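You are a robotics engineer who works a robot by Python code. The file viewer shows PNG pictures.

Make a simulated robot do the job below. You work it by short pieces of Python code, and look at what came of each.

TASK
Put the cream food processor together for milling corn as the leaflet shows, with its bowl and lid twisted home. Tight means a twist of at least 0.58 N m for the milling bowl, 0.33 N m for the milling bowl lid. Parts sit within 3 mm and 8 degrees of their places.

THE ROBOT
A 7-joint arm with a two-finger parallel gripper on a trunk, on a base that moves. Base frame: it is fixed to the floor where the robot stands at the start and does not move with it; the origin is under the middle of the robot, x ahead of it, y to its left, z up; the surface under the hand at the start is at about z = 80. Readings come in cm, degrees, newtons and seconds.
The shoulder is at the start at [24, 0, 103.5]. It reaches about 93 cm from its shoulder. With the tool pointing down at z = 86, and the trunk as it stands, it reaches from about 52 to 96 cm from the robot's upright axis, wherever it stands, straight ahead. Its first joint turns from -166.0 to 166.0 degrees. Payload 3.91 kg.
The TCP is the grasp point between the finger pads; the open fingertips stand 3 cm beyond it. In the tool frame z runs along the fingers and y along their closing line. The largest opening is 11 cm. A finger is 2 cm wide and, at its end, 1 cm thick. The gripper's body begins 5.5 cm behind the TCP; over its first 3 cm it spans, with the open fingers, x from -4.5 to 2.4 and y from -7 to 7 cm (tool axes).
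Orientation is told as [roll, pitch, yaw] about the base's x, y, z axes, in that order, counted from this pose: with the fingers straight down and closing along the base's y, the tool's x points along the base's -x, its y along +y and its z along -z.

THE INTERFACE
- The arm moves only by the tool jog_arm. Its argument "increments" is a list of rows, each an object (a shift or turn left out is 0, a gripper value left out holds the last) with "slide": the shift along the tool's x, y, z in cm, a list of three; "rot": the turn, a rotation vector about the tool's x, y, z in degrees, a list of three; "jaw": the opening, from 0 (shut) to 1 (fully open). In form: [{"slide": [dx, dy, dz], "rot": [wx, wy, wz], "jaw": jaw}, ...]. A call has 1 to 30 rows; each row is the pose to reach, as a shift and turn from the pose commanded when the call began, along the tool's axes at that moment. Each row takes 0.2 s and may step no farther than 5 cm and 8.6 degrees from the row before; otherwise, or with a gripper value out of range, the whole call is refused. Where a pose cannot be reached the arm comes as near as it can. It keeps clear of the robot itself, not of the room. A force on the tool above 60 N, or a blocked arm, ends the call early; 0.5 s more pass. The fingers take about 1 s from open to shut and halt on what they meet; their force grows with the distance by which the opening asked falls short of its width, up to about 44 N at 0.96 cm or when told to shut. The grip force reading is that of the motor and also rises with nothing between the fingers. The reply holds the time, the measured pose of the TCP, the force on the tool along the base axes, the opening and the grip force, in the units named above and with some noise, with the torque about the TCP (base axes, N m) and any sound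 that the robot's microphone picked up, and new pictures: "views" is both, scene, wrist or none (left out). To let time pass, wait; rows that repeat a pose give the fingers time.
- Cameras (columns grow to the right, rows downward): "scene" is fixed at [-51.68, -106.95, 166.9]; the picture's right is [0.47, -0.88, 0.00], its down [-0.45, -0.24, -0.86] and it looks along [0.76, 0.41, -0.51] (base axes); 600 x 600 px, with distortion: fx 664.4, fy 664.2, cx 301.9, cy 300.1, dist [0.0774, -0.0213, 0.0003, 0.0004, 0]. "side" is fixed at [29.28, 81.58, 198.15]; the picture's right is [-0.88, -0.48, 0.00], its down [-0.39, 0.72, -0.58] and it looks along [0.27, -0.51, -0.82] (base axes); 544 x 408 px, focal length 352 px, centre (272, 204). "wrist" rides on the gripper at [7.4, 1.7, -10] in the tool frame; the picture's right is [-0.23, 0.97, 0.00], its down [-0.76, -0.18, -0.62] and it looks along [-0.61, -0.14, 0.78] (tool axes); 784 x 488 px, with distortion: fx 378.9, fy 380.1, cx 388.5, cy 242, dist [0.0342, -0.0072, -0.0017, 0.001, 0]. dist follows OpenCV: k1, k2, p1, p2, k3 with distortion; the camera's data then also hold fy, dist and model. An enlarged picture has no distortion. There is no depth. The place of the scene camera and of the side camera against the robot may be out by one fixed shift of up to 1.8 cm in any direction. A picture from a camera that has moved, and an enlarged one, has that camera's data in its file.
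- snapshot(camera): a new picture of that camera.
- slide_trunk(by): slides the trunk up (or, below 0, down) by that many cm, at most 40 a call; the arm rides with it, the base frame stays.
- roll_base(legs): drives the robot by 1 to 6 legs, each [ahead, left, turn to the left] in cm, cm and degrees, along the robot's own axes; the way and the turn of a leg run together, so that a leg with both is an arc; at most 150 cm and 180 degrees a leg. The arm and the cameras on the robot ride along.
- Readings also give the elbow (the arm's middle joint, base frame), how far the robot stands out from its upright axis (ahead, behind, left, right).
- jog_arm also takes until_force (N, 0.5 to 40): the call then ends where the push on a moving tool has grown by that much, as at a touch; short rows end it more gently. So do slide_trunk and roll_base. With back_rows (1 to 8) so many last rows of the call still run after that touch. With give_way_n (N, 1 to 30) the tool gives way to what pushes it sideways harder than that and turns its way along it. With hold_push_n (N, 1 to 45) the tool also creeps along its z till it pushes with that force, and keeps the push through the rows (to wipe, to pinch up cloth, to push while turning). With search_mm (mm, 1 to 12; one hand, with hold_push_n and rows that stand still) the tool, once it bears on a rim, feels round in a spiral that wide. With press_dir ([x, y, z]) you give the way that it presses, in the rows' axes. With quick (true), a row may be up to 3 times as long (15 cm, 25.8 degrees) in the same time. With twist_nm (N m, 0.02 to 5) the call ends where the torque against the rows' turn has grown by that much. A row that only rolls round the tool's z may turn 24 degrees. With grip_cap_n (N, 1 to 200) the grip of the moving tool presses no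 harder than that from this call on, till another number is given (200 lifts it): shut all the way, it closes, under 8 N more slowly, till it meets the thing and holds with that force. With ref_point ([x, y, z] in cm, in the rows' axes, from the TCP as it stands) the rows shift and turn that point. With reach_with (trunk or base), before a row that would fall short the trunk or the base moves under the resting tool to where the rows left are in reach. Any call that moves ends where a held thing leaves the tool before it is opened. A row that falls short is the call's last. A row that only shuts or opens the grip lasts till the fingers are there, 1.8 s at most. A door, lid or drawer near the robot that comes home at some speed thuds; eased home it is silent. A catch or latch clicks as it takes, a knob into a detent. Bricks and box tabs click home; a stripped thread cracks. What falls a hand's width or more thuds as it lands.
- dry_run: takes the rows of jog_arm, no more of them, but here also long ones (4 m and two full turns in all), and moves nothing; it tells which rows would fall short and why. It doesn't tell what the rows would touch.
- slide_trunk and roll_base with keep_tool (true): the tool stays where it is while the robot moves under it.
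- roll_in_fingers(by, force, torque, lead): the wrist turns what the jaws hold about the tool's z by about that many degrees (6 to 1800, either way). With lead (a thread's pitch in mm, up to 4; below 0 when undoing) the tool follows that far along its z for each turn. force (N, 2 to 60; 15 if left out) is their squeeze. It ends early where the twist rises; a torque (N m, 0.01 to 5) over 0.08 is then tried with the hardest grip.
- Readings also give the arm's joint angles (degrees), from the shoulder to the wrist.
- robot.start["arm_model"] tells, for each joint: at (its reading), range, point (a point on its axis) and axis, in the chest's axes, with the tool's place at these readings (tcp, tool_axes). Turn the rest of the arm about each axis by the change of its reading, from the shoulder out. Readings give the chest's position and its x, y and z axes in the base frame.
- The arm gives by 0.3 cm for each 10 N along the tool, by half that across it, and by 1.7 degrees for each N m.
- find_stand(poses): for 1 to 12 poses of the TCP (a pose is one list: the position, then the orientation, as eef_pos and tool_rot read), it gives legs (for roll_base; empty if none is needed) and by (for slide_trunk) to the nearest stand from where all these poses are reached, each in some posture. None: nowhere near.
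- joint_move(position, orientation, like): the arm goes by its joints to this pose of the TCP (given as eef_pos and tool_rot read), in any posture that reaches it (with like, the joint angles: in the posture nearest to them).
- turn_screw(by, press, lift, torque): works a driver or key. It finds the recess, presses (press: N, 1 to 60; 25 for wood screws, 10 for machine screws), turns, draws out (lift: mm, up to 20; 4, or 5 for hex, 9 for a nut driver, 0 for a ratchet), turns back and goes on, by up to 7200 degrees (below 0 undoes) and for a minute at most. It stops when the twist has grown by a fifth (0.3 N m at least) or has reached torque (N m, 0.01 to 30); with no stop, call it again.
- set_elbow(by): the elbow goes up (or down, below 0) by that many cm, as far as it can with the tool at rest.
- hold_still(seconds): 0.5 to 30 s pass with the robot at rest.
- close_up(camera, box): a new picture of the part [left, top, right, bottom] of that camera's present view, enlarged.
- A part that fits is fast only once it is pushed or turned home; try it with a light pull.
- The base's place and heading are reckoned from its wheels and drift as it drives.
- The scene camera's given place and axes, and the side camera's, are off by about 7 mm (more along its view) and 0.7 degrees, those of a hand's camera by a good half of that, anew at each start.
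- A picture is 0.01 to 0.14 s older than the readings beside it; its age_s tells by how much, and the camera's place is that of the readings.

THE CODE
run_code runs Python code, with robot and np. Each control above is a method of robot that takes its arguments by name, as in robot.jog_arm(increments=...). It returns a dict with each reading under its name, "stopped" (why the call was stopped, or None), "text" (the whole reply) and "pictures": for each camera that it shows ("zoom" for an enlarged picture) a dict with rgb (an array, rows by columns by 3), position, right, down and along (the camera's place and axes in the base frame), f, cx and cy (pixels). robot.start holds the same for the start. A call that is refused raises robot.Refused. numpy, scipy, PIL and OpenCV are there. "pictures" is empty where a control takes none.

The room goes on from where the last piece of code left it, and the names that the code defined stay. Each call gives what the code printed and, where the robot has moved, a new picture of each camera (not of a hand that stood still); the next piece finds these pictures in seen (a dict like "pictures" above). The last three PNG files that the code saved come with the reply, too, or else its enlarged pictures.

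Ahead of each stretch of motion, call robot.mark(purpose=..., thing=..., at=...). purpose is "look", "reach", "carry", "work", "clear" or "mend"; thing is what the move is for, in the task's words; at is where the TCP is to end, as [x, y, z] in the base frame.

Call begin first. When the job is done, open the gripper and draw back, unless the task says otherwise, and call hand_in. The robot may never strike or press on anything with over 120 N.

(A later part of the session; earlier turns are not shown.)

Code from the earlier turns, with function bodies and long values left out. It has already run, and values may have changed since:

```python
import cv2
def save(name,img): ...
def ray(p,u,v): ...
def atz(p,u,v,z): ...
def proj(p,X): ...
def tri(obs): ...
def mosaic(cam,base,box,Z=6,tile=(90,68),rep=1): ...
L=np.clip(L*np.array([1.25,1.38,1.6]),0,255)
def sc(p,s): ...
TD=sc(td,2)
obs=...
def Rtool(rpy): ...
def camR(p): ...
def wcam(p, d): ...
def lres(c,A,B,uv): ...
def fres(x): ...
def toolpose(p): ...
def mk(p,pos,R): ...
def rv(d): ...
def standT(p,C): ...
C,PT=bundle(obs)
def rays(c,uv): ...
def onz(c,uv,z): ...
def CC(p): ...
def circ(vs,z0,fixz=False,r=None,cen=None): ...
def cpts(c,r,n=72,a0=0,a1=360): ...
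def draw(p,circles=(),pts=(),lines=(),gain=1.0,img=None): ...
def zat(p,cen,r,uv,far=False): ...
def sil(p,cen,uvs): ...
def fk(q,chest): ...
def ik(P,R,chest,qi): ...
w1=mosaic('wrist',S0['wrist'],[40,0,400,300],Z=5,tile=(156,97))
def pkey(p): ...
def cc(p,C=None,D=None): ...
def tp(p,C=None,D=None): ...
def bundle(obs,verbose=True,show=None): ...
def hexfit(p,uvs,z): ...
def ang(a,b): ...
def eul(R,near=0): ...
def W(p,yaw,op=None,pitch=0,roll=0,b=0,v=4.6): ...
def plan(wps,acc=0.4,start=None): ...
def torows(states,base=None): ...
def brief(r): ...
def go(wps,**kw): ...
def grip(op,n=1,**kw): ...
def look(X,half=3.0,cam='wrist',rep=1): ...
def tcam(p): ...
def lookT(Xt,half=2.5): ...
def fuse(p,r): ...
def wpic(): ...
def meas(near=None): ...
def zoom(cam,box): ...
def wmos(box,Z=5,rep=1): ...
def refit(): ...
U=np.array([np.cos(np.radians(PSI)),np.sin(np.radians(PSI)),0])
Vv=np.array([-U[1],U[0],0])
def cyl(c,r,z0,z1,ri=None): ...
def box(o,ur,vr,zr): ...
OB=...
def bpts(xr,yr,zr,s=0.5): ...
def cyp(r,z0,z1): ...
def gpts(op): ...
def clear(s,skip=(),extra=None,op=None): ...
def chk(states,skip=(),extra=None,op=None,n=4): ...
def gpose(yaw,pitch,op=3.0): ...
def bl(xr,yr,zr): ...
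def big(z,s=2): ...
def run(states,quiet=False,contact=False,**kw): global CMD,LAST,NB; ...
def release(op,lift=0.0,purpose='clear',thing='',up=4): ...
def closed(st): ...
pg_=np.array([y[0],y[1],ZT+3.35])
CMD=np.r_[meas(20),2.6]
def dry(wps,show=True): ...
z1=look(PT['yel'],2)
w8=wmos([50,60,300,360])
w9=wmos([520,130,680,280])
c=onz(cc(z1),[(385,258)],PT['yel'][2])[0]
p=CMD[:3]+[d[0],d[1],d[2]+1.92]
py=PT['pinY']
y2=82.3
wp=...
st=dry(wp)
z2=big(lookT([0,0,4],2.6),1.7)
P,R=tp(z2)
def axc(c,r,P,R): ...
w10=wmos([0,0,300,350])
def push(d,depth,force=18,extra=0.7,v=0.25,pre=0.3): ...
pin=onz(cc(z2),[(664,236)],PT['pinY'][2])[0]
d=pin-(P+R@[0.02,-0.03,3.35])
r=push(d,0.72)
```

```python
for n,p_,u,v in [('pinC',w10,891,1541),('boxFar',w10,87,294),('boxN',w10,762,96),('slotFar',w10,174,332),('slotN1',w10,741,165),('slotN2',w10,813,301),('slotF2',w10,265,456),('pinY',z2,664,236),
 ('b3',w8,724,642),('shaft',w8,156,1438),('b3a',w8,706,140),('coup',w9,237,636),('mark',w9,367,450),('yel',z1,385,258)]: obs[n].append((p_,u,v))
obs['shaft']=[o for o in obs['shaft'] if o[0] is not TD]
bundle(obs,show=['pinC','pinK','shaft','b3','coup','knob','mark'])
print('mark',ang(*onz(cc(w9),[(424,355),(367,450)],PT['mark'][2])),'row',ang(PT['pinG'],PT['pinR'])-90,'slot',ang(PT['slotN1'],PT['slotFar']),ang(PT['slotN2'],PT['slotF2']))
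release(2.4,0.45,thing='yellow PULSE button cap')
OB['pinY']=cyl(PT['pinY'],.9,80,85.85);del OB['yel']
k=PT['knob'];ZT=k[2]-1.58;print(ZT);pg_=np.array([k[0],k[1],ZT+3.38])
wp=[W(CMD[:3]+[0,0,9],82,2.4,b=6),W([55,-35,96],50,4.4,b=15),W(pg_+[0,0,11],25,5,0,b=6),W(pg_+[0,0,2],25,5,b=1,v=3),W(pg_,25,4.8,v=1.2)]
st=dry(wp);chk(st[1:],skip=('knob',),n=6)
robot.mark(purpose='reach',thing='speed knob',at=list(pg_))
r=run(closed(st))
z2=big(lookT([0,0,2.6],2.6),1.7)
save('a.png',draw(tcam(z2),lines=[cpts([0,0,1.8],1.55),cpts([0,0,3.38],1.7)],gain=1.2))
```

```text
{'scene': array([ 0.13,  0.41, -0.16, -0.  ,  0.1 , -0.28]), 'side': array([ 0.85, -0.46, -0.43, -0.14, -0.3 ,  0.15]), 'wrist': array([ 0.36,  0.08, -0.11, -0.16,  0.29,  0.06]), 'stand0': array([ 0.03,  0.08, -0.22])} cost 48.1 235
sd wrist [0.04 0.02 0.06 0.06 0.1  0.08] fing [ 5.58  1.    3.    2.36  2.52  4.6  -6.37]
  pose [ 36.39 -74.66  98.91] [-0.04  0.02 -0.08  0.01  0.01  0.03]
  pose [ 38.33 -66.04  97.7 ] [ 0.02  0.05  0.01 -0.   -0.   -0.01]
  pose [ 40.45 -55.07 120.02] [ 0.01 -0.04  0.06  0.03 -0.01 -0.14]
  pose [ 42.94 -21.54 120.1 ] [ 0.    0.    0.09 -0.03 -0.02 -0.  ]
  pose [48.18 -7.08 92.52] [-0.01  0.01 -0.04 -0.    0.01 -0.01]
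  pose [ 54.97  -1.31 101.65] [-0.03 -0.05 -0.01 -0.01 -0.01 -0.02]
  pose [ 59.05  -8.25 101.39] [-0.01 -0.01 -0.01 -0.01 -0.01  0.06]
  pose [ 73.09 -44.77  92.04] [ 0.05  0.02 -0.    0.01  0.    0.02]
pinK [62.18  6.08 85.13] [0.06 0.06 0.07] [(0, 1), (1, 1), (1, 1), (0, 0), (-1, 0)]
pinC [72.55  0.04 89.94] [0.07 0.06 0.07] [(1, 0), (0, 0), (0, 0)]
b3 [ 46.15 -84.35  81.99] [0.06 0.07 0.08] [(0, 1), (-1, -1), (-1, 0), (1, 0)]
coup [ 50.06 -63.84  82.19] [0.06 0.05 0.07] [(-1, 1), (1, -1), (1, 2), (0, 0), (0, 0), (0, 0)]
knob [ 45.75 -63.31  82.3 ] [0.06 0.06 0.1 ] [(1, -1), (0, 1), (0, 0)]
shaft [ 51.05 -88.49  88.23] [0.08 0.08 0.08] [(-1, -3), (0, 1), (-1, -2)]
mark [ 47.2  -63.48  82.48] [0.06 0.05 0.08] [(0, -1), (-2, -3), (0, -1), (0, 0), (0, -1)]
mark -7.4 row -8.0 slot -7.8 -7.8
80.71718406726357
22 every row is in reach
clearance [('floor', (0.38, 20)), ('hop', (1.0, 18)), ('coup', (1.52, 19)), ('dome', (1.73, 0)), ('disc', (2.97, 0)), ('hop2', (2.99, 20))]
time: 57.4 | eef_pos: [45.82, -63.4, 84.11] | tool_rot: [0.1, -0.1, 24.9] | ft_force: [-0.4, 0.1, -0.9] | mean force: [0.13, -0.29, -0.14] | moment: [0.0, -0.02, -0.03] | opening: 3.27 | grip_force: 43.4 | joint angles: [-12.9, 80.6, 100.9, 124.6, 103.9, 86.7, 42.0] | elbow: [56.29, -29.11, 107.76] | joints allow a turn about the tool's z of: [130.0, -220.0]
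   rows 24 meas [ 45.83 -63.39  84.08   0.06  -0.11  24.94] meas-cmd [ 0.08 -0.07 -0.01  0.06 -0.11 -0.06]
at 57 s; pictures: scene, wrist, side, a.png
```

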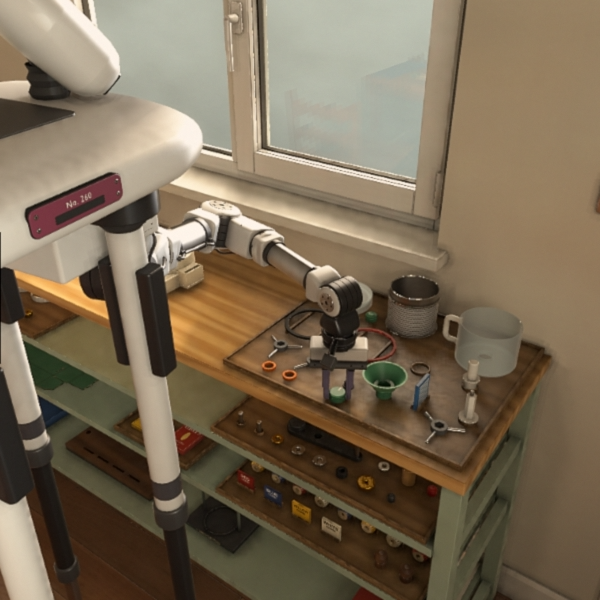

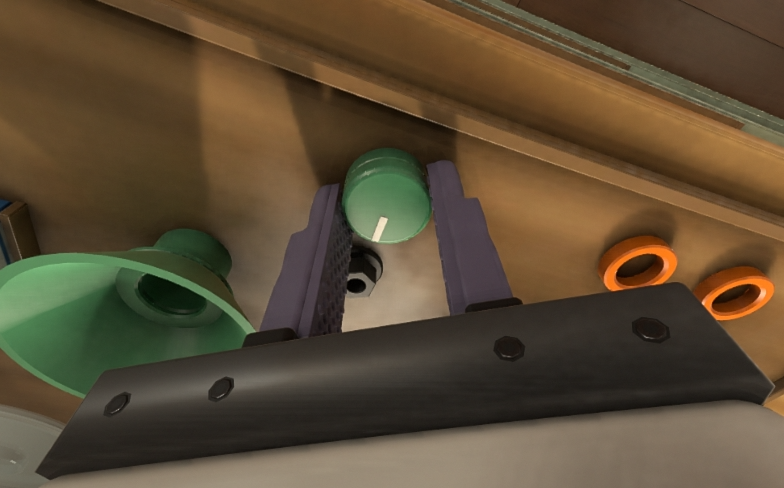

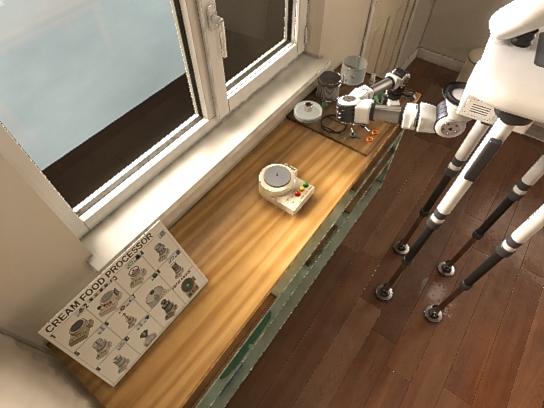

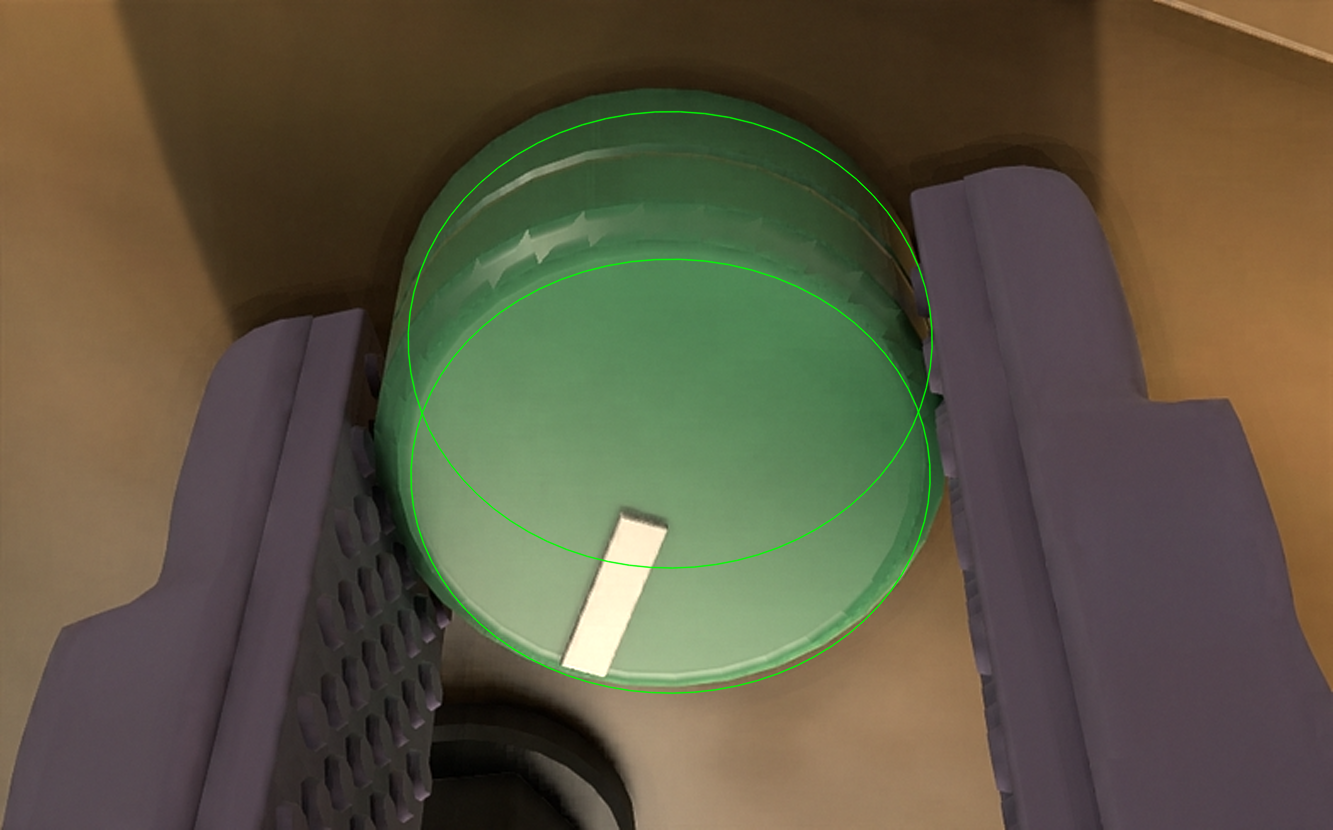

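```python
from scipy.ndimage import map_coordinates,gaussian_filter
def edgepts(c,cen,r,arcs,w=25,n=40,sign=0,sm=1.2):
    im=gaussian_filter(np.asarray(c['rgb'],np.float32),(sm,sm,0));out=[]
    for a0,a1 in arcs:
        A=proj(c,cpts(cen,r,n,a0,a1));B=proj(c,cpts(cen,r,n,a0+.1,a1+.1));O=proj(c,cpts(cen,r*1.01,n,a0,a1))
        for a,b,o in zip(A,B,O):
            t=(b-a)/np.linalg.norm(b-a);nn=np.array([-t[1],t[0]]);nn*=np.sign(nn@(o-a));s=np.arange(-w,w+.1,.5);Q=a+s[:,None]*nn
            if Q.min()<2 or Q[:,0].max()>im.shape[1]-3 or Q[:,1].max()>im.shape[0]-3: continue
            v=np.stack([map_coordinates(im[...,k],[Q[:,1],Q[:,0]],order=1) for k in range(3)],1);g=np.gradient(v,axis=0)
            m=np.linalg.norm(g,axis=1) if sign==0 else sign*g.sum(1)
            out.append(Q[np.argmax(m)])
    return np.array(out)
def efit(c,cen,r,arcs,w=25,free=False,freer=False,sign=0):
    x=np.r_[cen[:3],r]
    for ww in (w,max(4,w/3)):
        E=edgepts(c,x[:3],x[3],arcs,ww,sign=sign);x,sd=circ([(c,E)],cen[2],fixz=not free,r=None if freer else r)
    return x,sd,E
def dots(im,E):
    for u,v in E: cv2.circle(im,(int(round(u)),int(round(v))),1,(255,0,0),-1)
    return im
x,sd,E=efit(tcam(z2),[0.12,-0.03,3.38],1.7,[(-45,60)],w=12);print(x,sd)
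x2,sd,E2=efit(tcam(z2),[0.12,-0.03,1.95],1.7,[(150,230)],w=12);print(x2,sd)
print('mark dir in tool',ang(*onz(tcam(z2),[(644,521),(583,671)],1.65)))
heldK=np.array([x[0],x[1],3.38]);pk=PT['pinK'];y2=24.7;ph=pk+[0,0,5.2]-Rtool([0,0,y2])@heldK
wp=[W([CMD[0],CMD[1],94],25,0,b=7),W([55,-33,96],25,0,b=15),W([ph[0],ph[1],97],y2,b=3),W(ph,y2,v=2.5)]
st=dry(wp);chk(st[1:],skip=('knob',),op=3.3)
robot.mark(purpose='carry',thing='speed knob',at=list(ph-[0,0,5.9]))
r=run(st)
z3=big(lookT([0.5,0,4],3.2),1.7);P,R=tp(z3)
save('a.png',draw(z3,lines=[axc(heldK,1.7,P,R),axc(heldK-[0,0,1.43],1.7,P,R)],pts=[PT['pinK'],PT['off']]))
```

```text
[ 0.16 -0.02  3.38  1.7 ] 0.0030618556392424338
[0.11 0.04 1.95 1.7 ] 0.016815089381609766
mark dir in tool -147.9
20 every row is in reach
clearance [('hop', (2.43, 0)), ('dome', (3.32, 18)), ('disc', (4.04, 18)), ('coup', (4.19, 0))]
time: 61.8 | eef_pos: [62.3, 6.22, 93.66] | tool_rot: [0.1, -0.1, 24.9] | ft_force: [0.3, 1.2, -0.2] | moment: [0.02, 0.01, -0.03] | opening: 3.27 | grip_force: 43.9 | joint angles: [-87.8, 86.9, 86.2, 87.3, 93.4, 93.6, 155.7] | elbow: [26.55, 2.49, 112.07] | joints allow a turn about the tool's z of: [10.0, -330.0]
   rows 20 meas [62.33  6.23 93.67  0.13 -0.03 24.95] meas-cmd [ 0.01  0.07 -0.04  0.13 -0.03  0.25]
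at 62 s; pictures: scene, wrist, side, a.png
```

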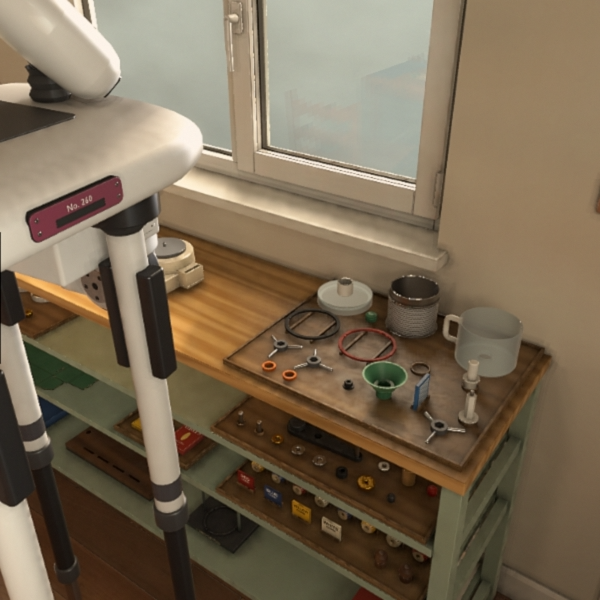

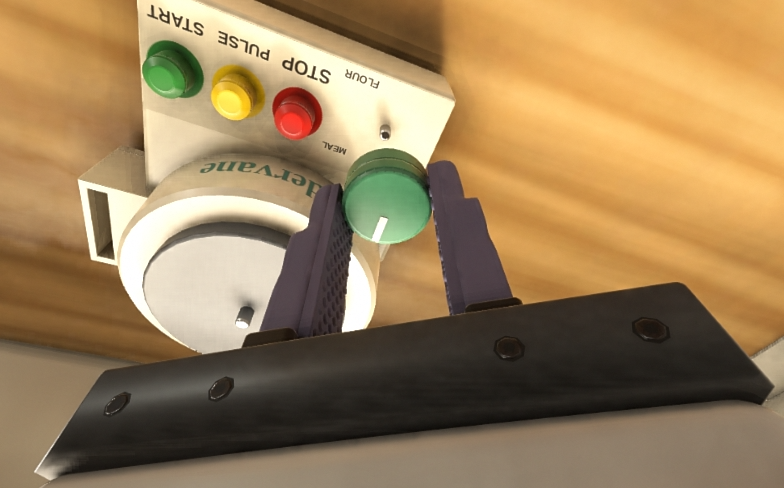

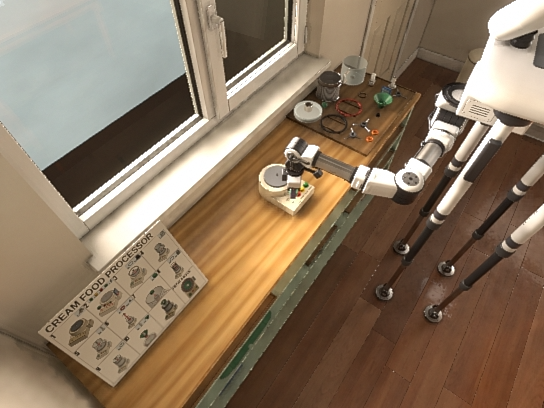

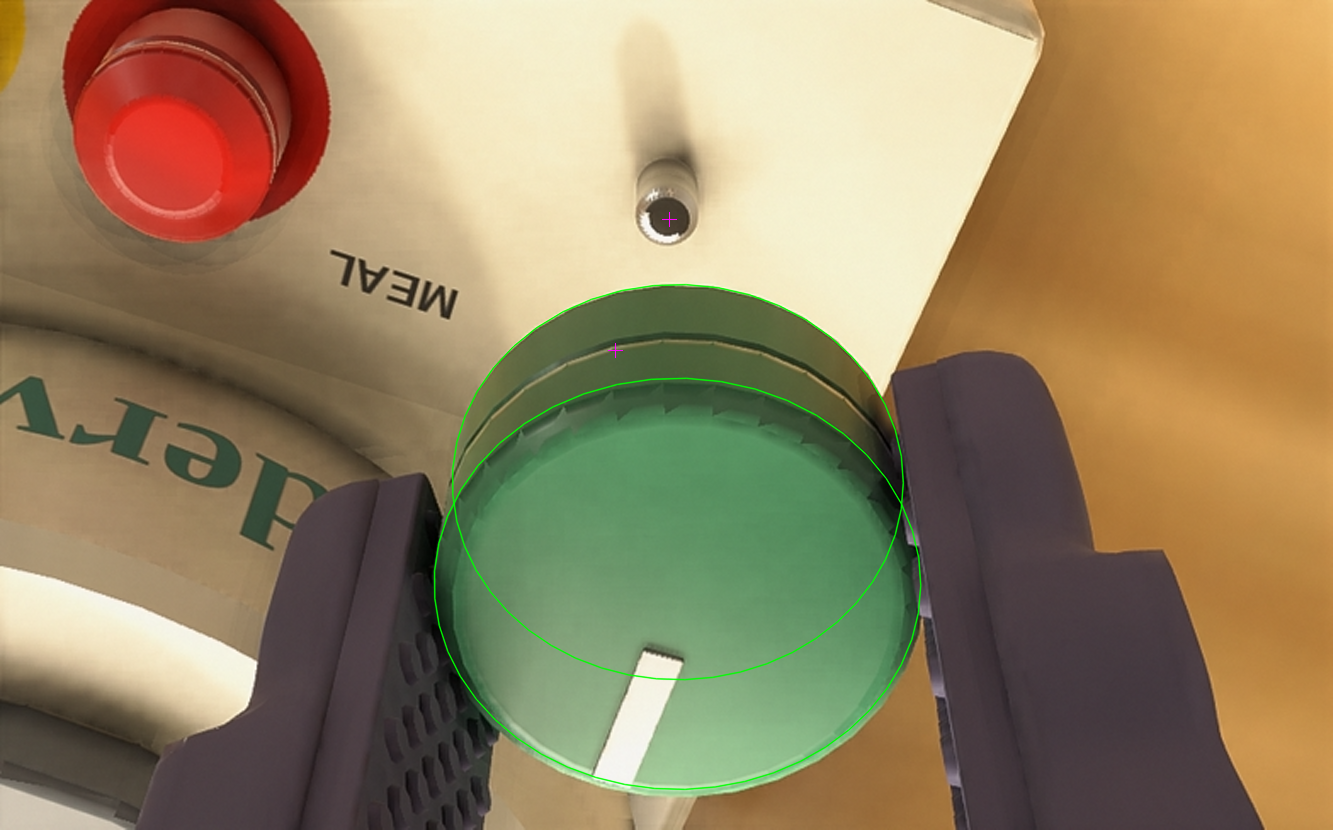

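```python
pin=onz(cc(z3),[(668,217)],PT['pinK'][2])[0];d=pin-(P+R@[0.14,-0.02,3.38]);print(d)
robot.mark(purpose='work',thing='speed knob',at=list(CMD[:3]+d-[0,0,.72]))
r=push(d,0.72)
fs=big(look((PT['filt1']+PT['filt2'])/2-[0,0,3],5,'scene',rep=3));fd=big(look((PT['filt1']+PT['filt2'])/2-[0,0,3],5,'side',rep=3),3)
save('a.png',fs['rgb']*1.3);save('b.png',fd['rgb'][250:950,450:1200]*1.3)
```

```text
[-0.04 -0.1  -5.16]
time: 65.4 | eef_pos: [62.37, 6.2, 87.69] | tool_rot: [0.2, -0.5, 25.1] | ft_force: [5.3, 3.3, 12.4] | moment: [0.0, 0.0, 0.03] | opening: 3.27 | grip_force: 43.6 | joint angles: [-88.0, 81.7, 89.9, 86.9, 98.5, 89.3, 156.0] | elbow: [26.37, 2.03, 108.85] | joints allow a turn about the tool's z of: [10.0, -340.0] | heard: snap
   rows 11 meas [62.39  6.2  87.72  0.12 -0.47 24.99] meas-cmd [ 0.1   0.12  0.61  0.08 -0.46  0.21]
at 65 s; pictures: scene, wrist, side, a.png, b.png
```

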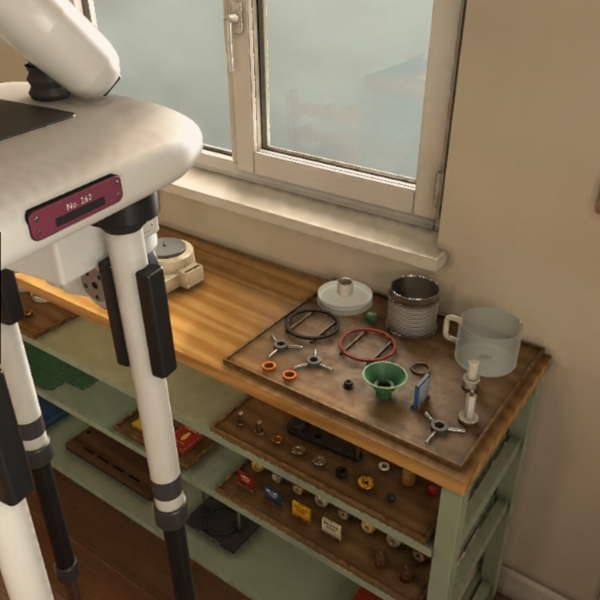

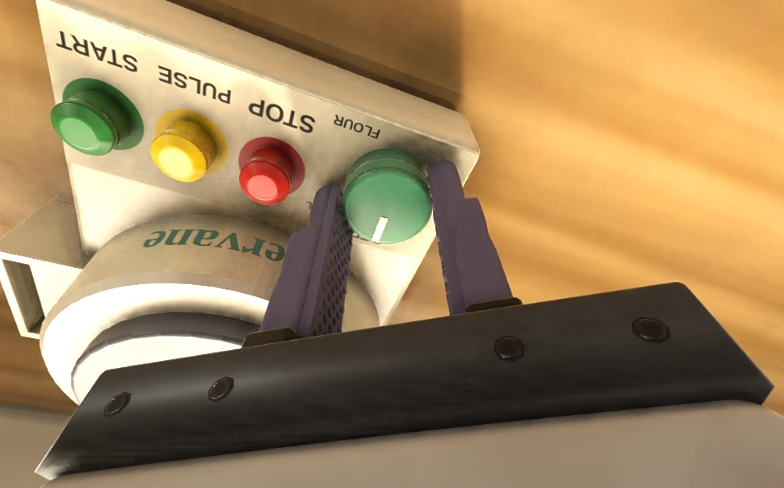

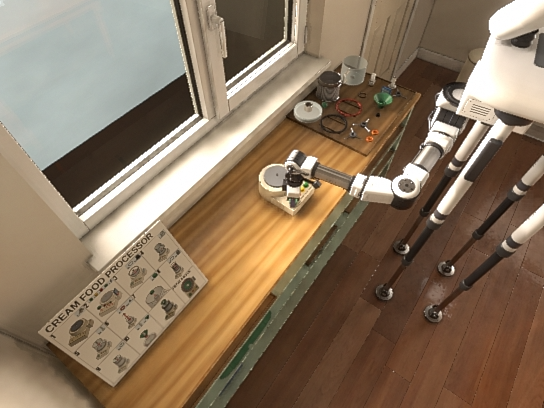

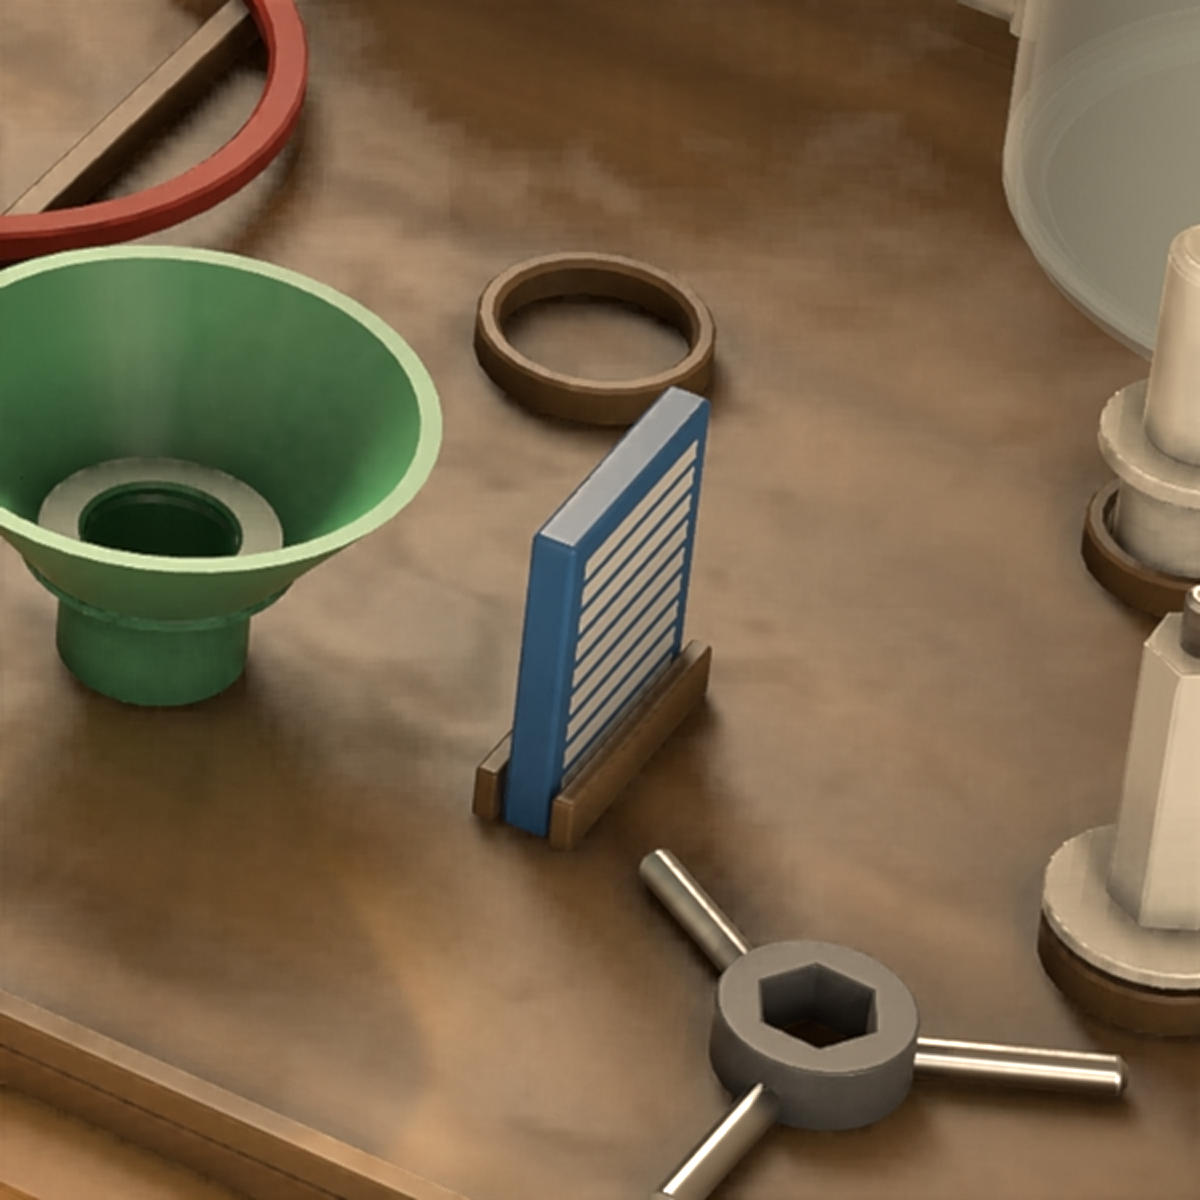

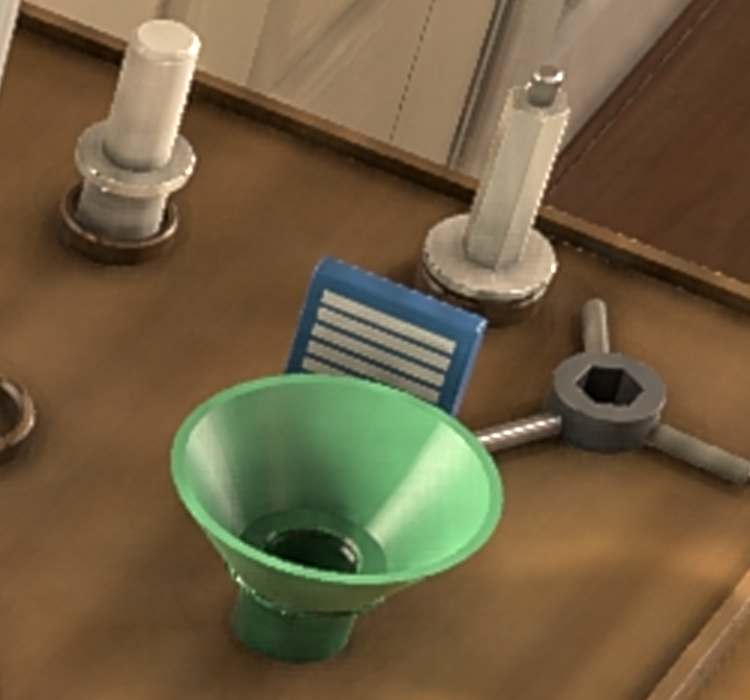

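```python
F=[tri([(cc(w1),*a),(cc(fs),*b)]) for a,b in [((619,713),(577,549)),((655,707),(535,537)),((729,941),(711,401)),((764,936),(673,386))]]
for f in F: print(f)
F=np.array([f[0] for f in F]);fc=F.mean(0);print(fc,ang(F[:2].mean(0),F[2:].mean(0)),np.linalg.norm(F[:2].mean(0)-F[2:].mean(0)),np.linalg.norm(F[0]-F[1]))
print('bottom',onz(cc(fs),[(506,823),(548,837)],ZT))
SL=np.array([PT[n] for n in('slotN1','slotN2','slotFar','slotF2')]);slc=SL.mean(0);print(slc)
release(4.1,0.55,thing='speed knob')
OB['pinK']=cyl(PT['pinK'],1.7,80,86.1);del OB['knob']
pg_=np.array([fc[0],fc[1],fc[2]-1.4+3]);yf=-7.8
wp=[W(CMD[:3]+[0,0,9],25,4.1,b=6),W([57,-35,98],10,3,b=15),W(pg_+[0,0,9],yf,2.2,0,b=5),W(pg_+[0,0,2],yf,2.2,b=1,v=3),W(pg_,yf,2.0,v=1.2)]
st=dry(wp);chk(st[1:],skip=('filt',),n=6)
robot.mark(purpose='reach',thing='blue filter',at=list(pg_))
r=run(closed(st))
z2=big(lookT([0.5,0,4],3.6),1.7)
save('a.png',draw(tcam(z2),lines=[bl([-2.45,2.45],[-.4,.4],[1.6,1.6+fc[2]-ZT])],gain=1.3))
```

```text
(array([ 49.46, -78.79,  86.67]), [array([-0.5,  1. ]), array([-1. ,  0.8])])
(array([ 49.51, -78.08,  86.64]), [array([-0.1,  0.3]), array([-0.3,  0.2])])
(array([ 54.27, -79.46,  86.69]), [array([ 0.2, -0.5]), array([ 0.5, -0.5])])
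(array([ 54.37, -78.75,  86.66]), [array([-0.3,  0.8]), array([-0.8,  0.7])])
[ 51.9  -78.77  86.66] -7.9 4.884263607093508 0.7138058007354472
bottom [[ 49.5  -78.12  80.72]
 [ 49.49 -78.85  80.72]]
[71.21 -9.32 85.14]
26 every row is in reach
clearance [('hop', (0.9, 24)), ('dome', (2.11, 0)), ('hop2', (3.07, 24)), ('disc', (3.31, 0)), ('pinK', (3.35, 0)), ('pinR', (3.61, 0))]
time: 72.7 | eef_pos: [51.9, -78.79, 88.21] | tool_rot: [0.0, 0.0, -7.8] | ft_force: [-0.4, -0.1, 0.2] | mean force: [-0.12, -0.3, -0.35] | moment: [0.0, -0.03, 0.0] | opening: 0.66 | grip_force: 44.0 | joint angles: [9.7, 87.3, 94.5, 92.7, 92.8, 85.8, 85.1] | elbow: [56.55, -43.09, 111.76] | joints allow a turn about the tool's z of: [80.0, -260.0]
   rows 28 meas [ 51.91 -78.8   88.22   0.11   0.    -7.84] meas-cmd [ 0.   -0.03 -0.04  0.11  0.   -0.04]
at 73 s; pictures: scene, wrist, side, a.png
```

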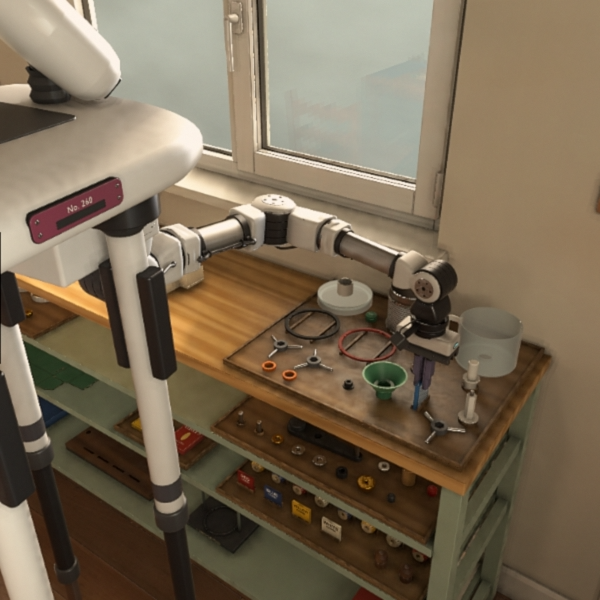

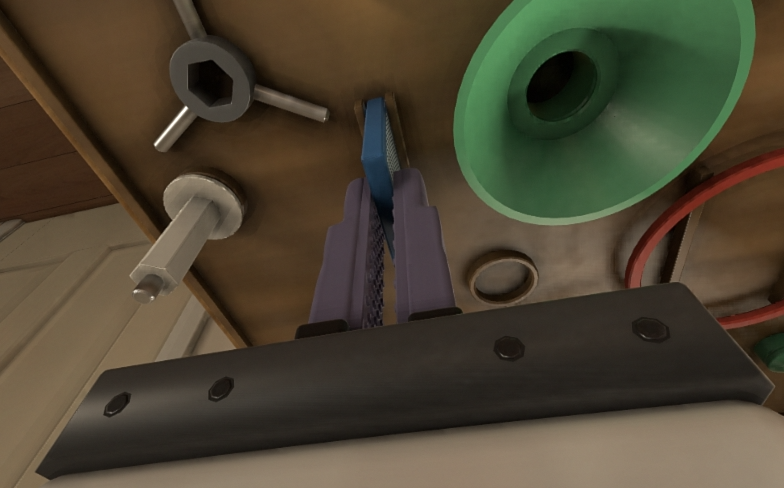

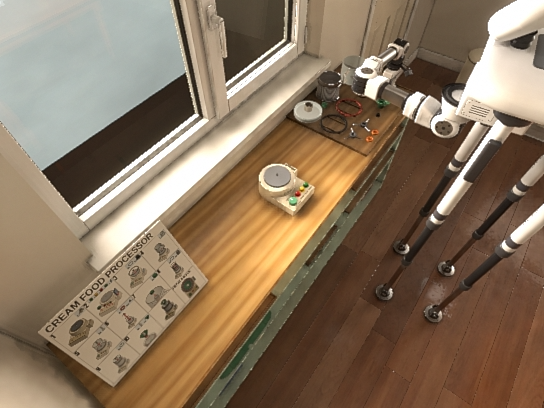

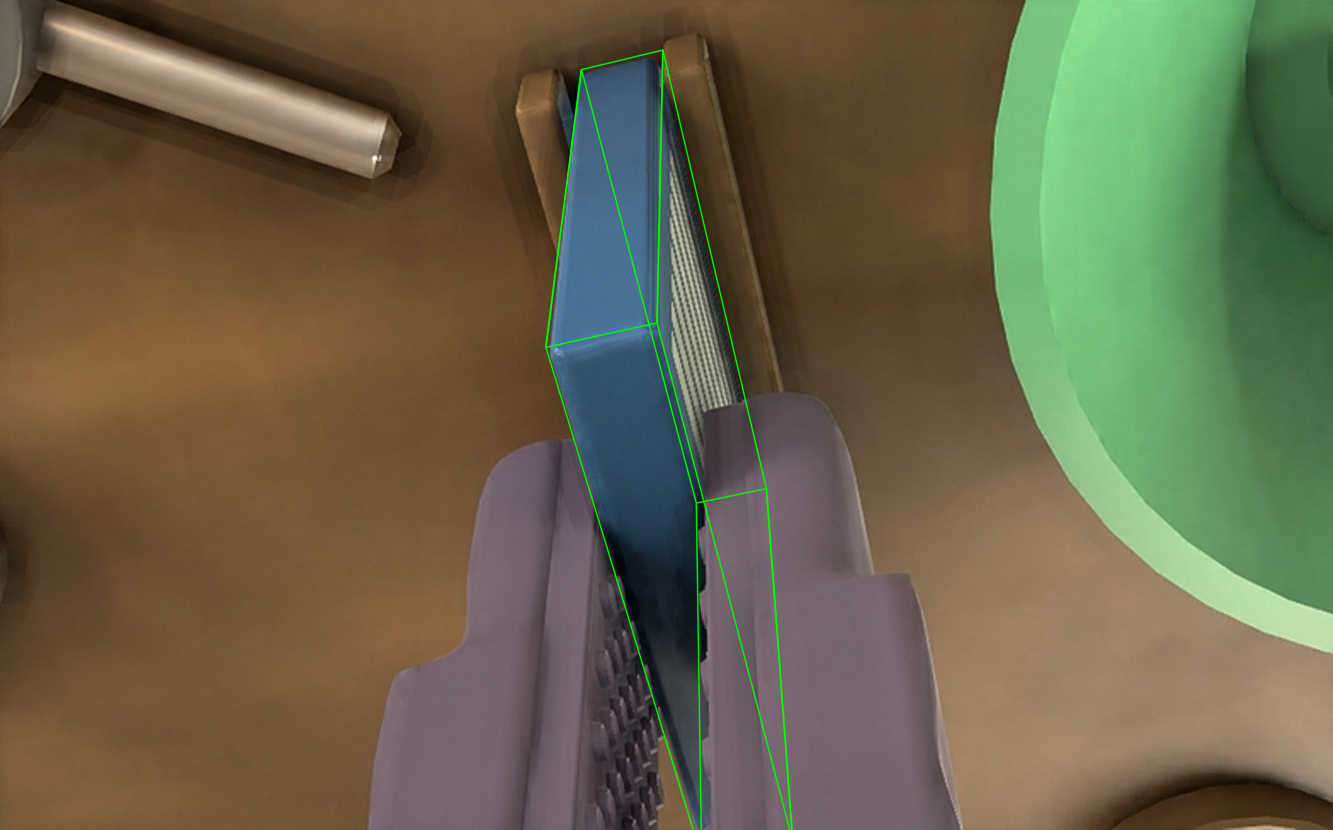

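```python
w11=wmos([110,20,290,320]);w12=wmos([440,0,770,240],Z=4)
heldF=np.array([0,0,7.54]);FP=bpts([-2.45,2.45],[-.4,.4],[1.6,7.54])
ph=slc+[0,0,1.5+7.54]
wp=[W([CMD[0],CMD[1],99],yf,0,b=4),W([ph[0],ph[1],99],yf,b=4),W(ph,yf,v=2)]
st=dry(wp);chk(st[1:],skip=('filt','floor'),op=.7,extra=FP)
robot.mark(purpose='carry',thing='blue filter',at=list(ph-[0,0,5.6]))
r=run(st)
z3=big(lookT([0.8,0,7.5],3.4),1.7);P,R=tp(z3)
save('a.png',draw(z3,lines=[P+bl([-2.45,2.45],[-.4,.4],[7.54,7.54])@R.T],pts=list(SL)+[PT['boxN']]))
```

```text
22 every row is in reach
clearance [('fbox', (1.54, 20)), ('dome', (1.74, 20)), ('hop', (2.45, 0)), ('deck', (2.94, 20))]
time: 77.6 | eef_pos: [71.13, -9.23, 94.16] | tool_rot: [-0.2, 0.2, -7.8] | ft_force: [0.4, 0.0, 0.1] | moment: [0.01, 0.0, 0.01] | opening: 0.66 | grip_force: 44.1 | joint angles: [-71.7, 88.2, 86.1, 91.5, 91.6, 94.1, 168.1] | elbow: [36.41, -0.32, 112.3] | joints allow a turn about the tool's z of: [0.0, -340.0]
   rows 22 meas [71.14 -9.25 94.16 -0.11  0.28 -7.87] meas-cmd [-0.07  0.07 -0.02 -0.11  0.28 -0.07]
at 78 s; pictures: scene, wrist, side, a.png
```

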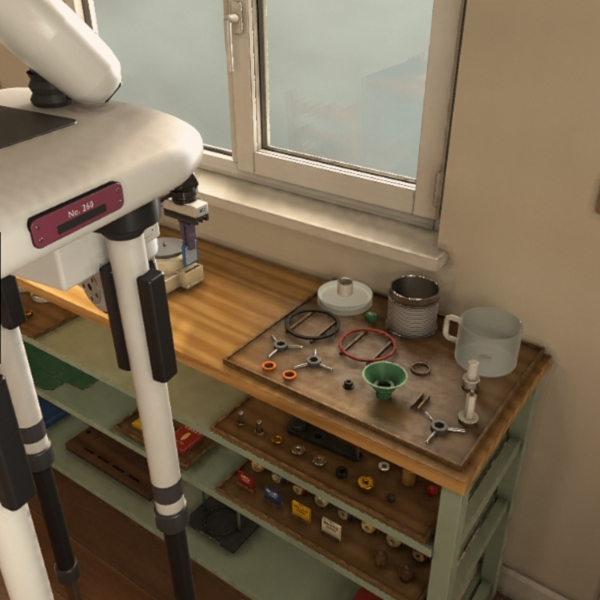

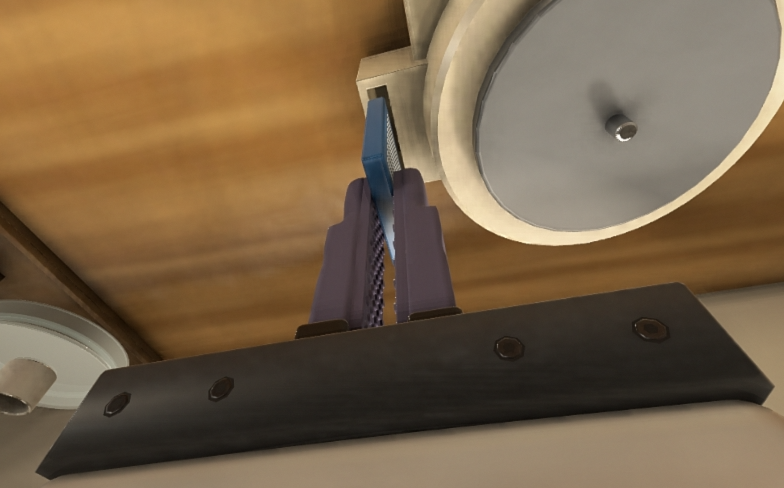

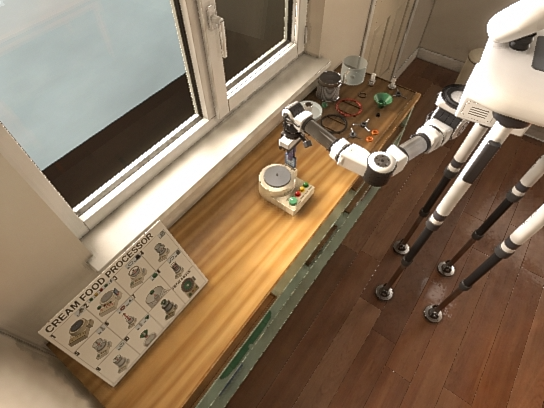

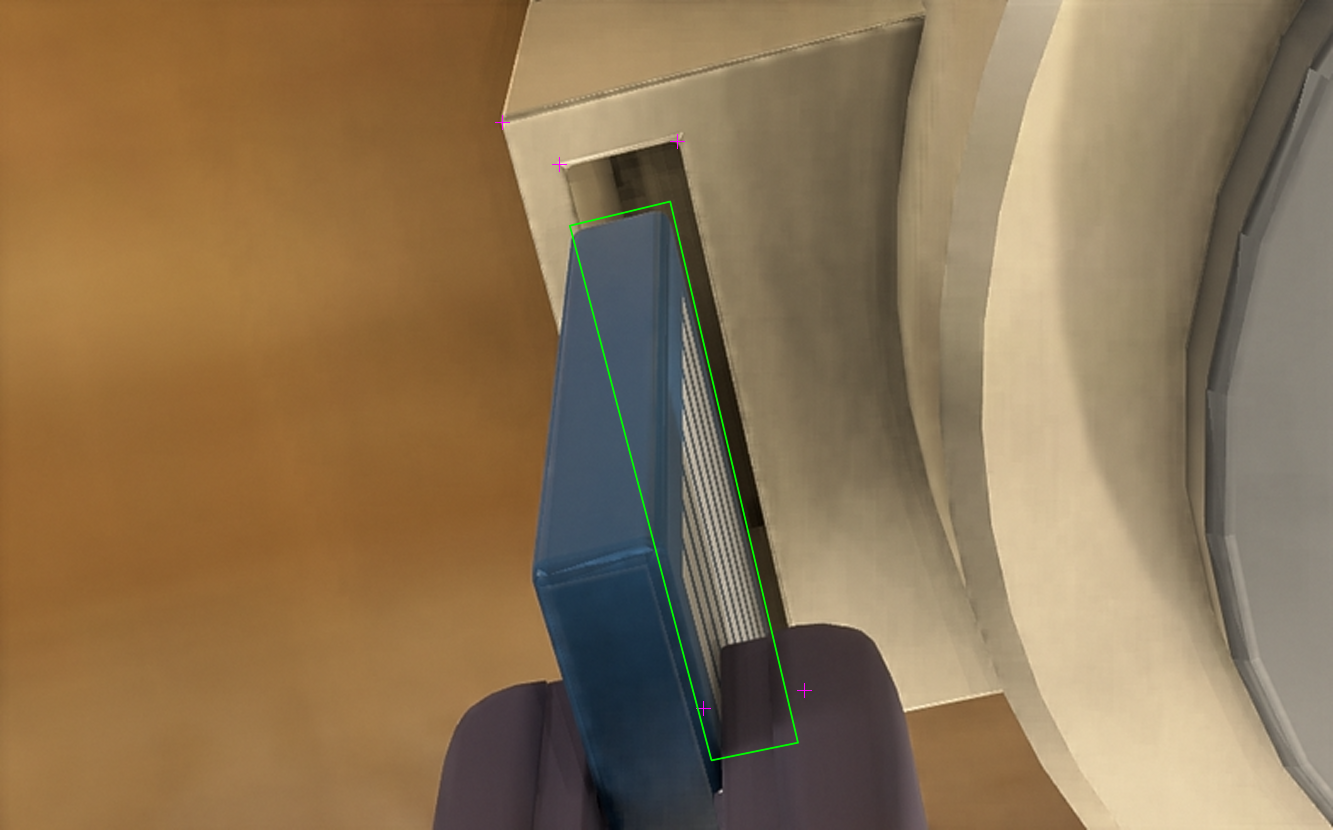

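```python
w13=wmos([460,0,784,250],Z=4)
d=slc-(P+R@[-0.02,-0.01,7.54]);print(d)
p=CMD[:3]+d
st=plan([W(p+[0,0,0.3],CMD[5],v=0.7,pitch=CMD[4],roll=CMD[3]),W(p+[0,0,-0.5],CMD[5],v=0.3,pitch=CMD[4],roll=CMD[3],b=.2),W(p+[0,0,-3.3],CMD[5],v=0.5,pitch=CMD[4],roll=CMD[3],b=.2),W(p+[0,0,-4.9],CMD[5],v=0.25,pitch=CMD[4],roll=CMD[3])])
robot.mark(purpose='work',thing='blue filter',at=list(p-[0,0,4.1]))
r=run(st,until_force=15,contact=True)
print('depth',p[2]-r['eef_pos'][2])
s4=big(look(slc,4,'scene',rep=2));save('a.png',s4['rgb'][200:1000,200:1000])
```

```text
[ 0.09 -0.04 -1.48]
time: 81.6 | eef_pos: [71.29, -9.22, 88.94] | tool_rot: [-0.1, 0.1, -7.8] | ft_force: [-0.4, -1.1, 2.5] | moment: [0.06, 0.0, -0.01] | opening: 0.66 | grip_force: 44.6 | joint angles: [-71.6, 84.7, 90.3, 91.0, 95.2, 89.9, 168.4] | elbow: [36.19, -0.59, 109.93] | joints allow a turn about the tool's z of: [0.0, -350.0] | stopped in row 17: the force on the tool changed by as much as was asked; the commanded pose now lies on the row's line, as far along as the tool got
   rows 17 meas [71.29 -9.23 88.94 -0.05  0.06 -7.79] meas-cmd [ 0.01  0.11  1.14 -0.01 -0.03  0.04]
depth 3.759457938675311
at 82 s; pictures: scene, wrist, side, a.png
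```

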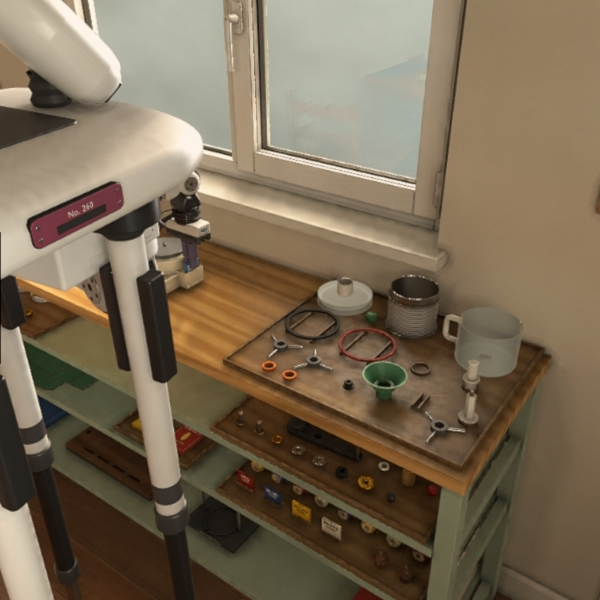

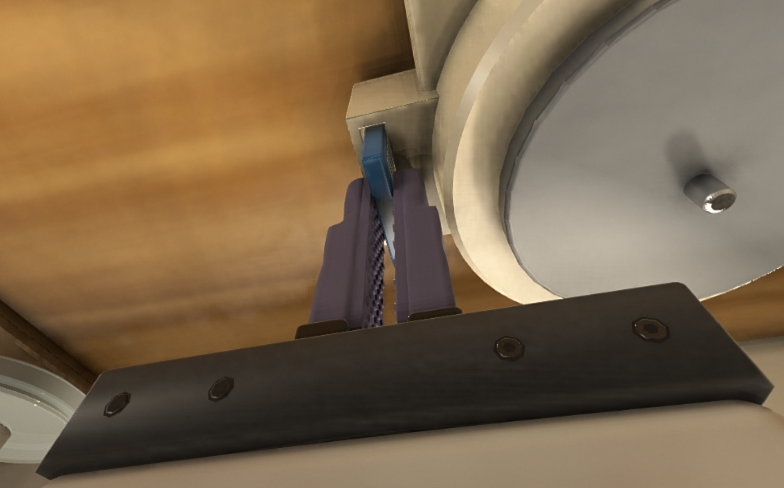

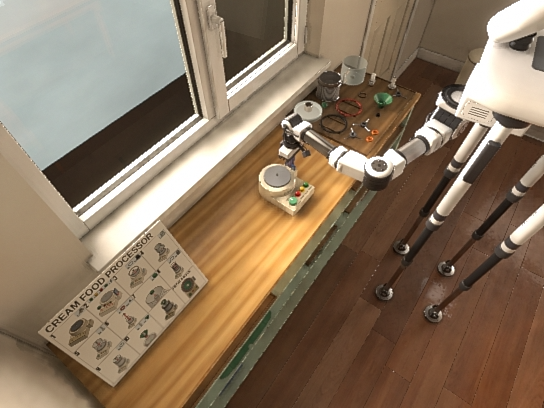

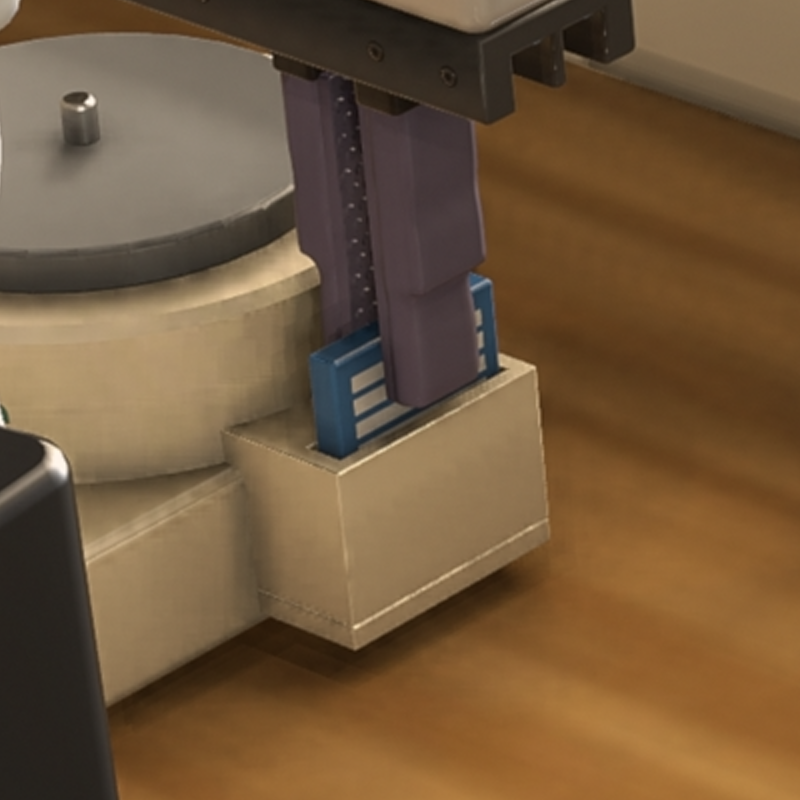

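```python
def zon(p,X,uv):
    c=CC(p);d=rays(c,uv)[0];o=c['position'];t=((X[:2]-o[:2])@d[:2])/(d[:2]@d[:2]);return o[2]+t*d[2]
print('box top',zon(s4,PT['boxN'],(540,673)),'seam',zon(s4,PT['boxN'],(552,826)),'bottom',zon(s4,PT['boxN'],(554,850)))
print('slot floor from w10',zon(w10,PT['slotF2']-U*.05-Vv*.05,(527,334)))
fn=slc-U*2.45-Vv*.38;print('filter top',zon(s4,fn,(531,563)),'height',fc[2]-ZT)
save('a.png',cv2.resize(L[1230:1500,1450:1700],None,fx=4,fy=4,interpolation=cv2.INTER_CUBIC))
save('b.png',cv2.resize(L[330:600,1450:1750],None,fx=4,fy=4,interpolation=cv2.INTER_CUBIC))
```

```text
box top 85.14265947838594 seam 81.37676680441729 bottom 80.77814854777736
slot floor from w10 81.40772602224958
filter top 87.41062470464966 height 5.946745205897486
at 82 s; pictures: a.png, b.png
```

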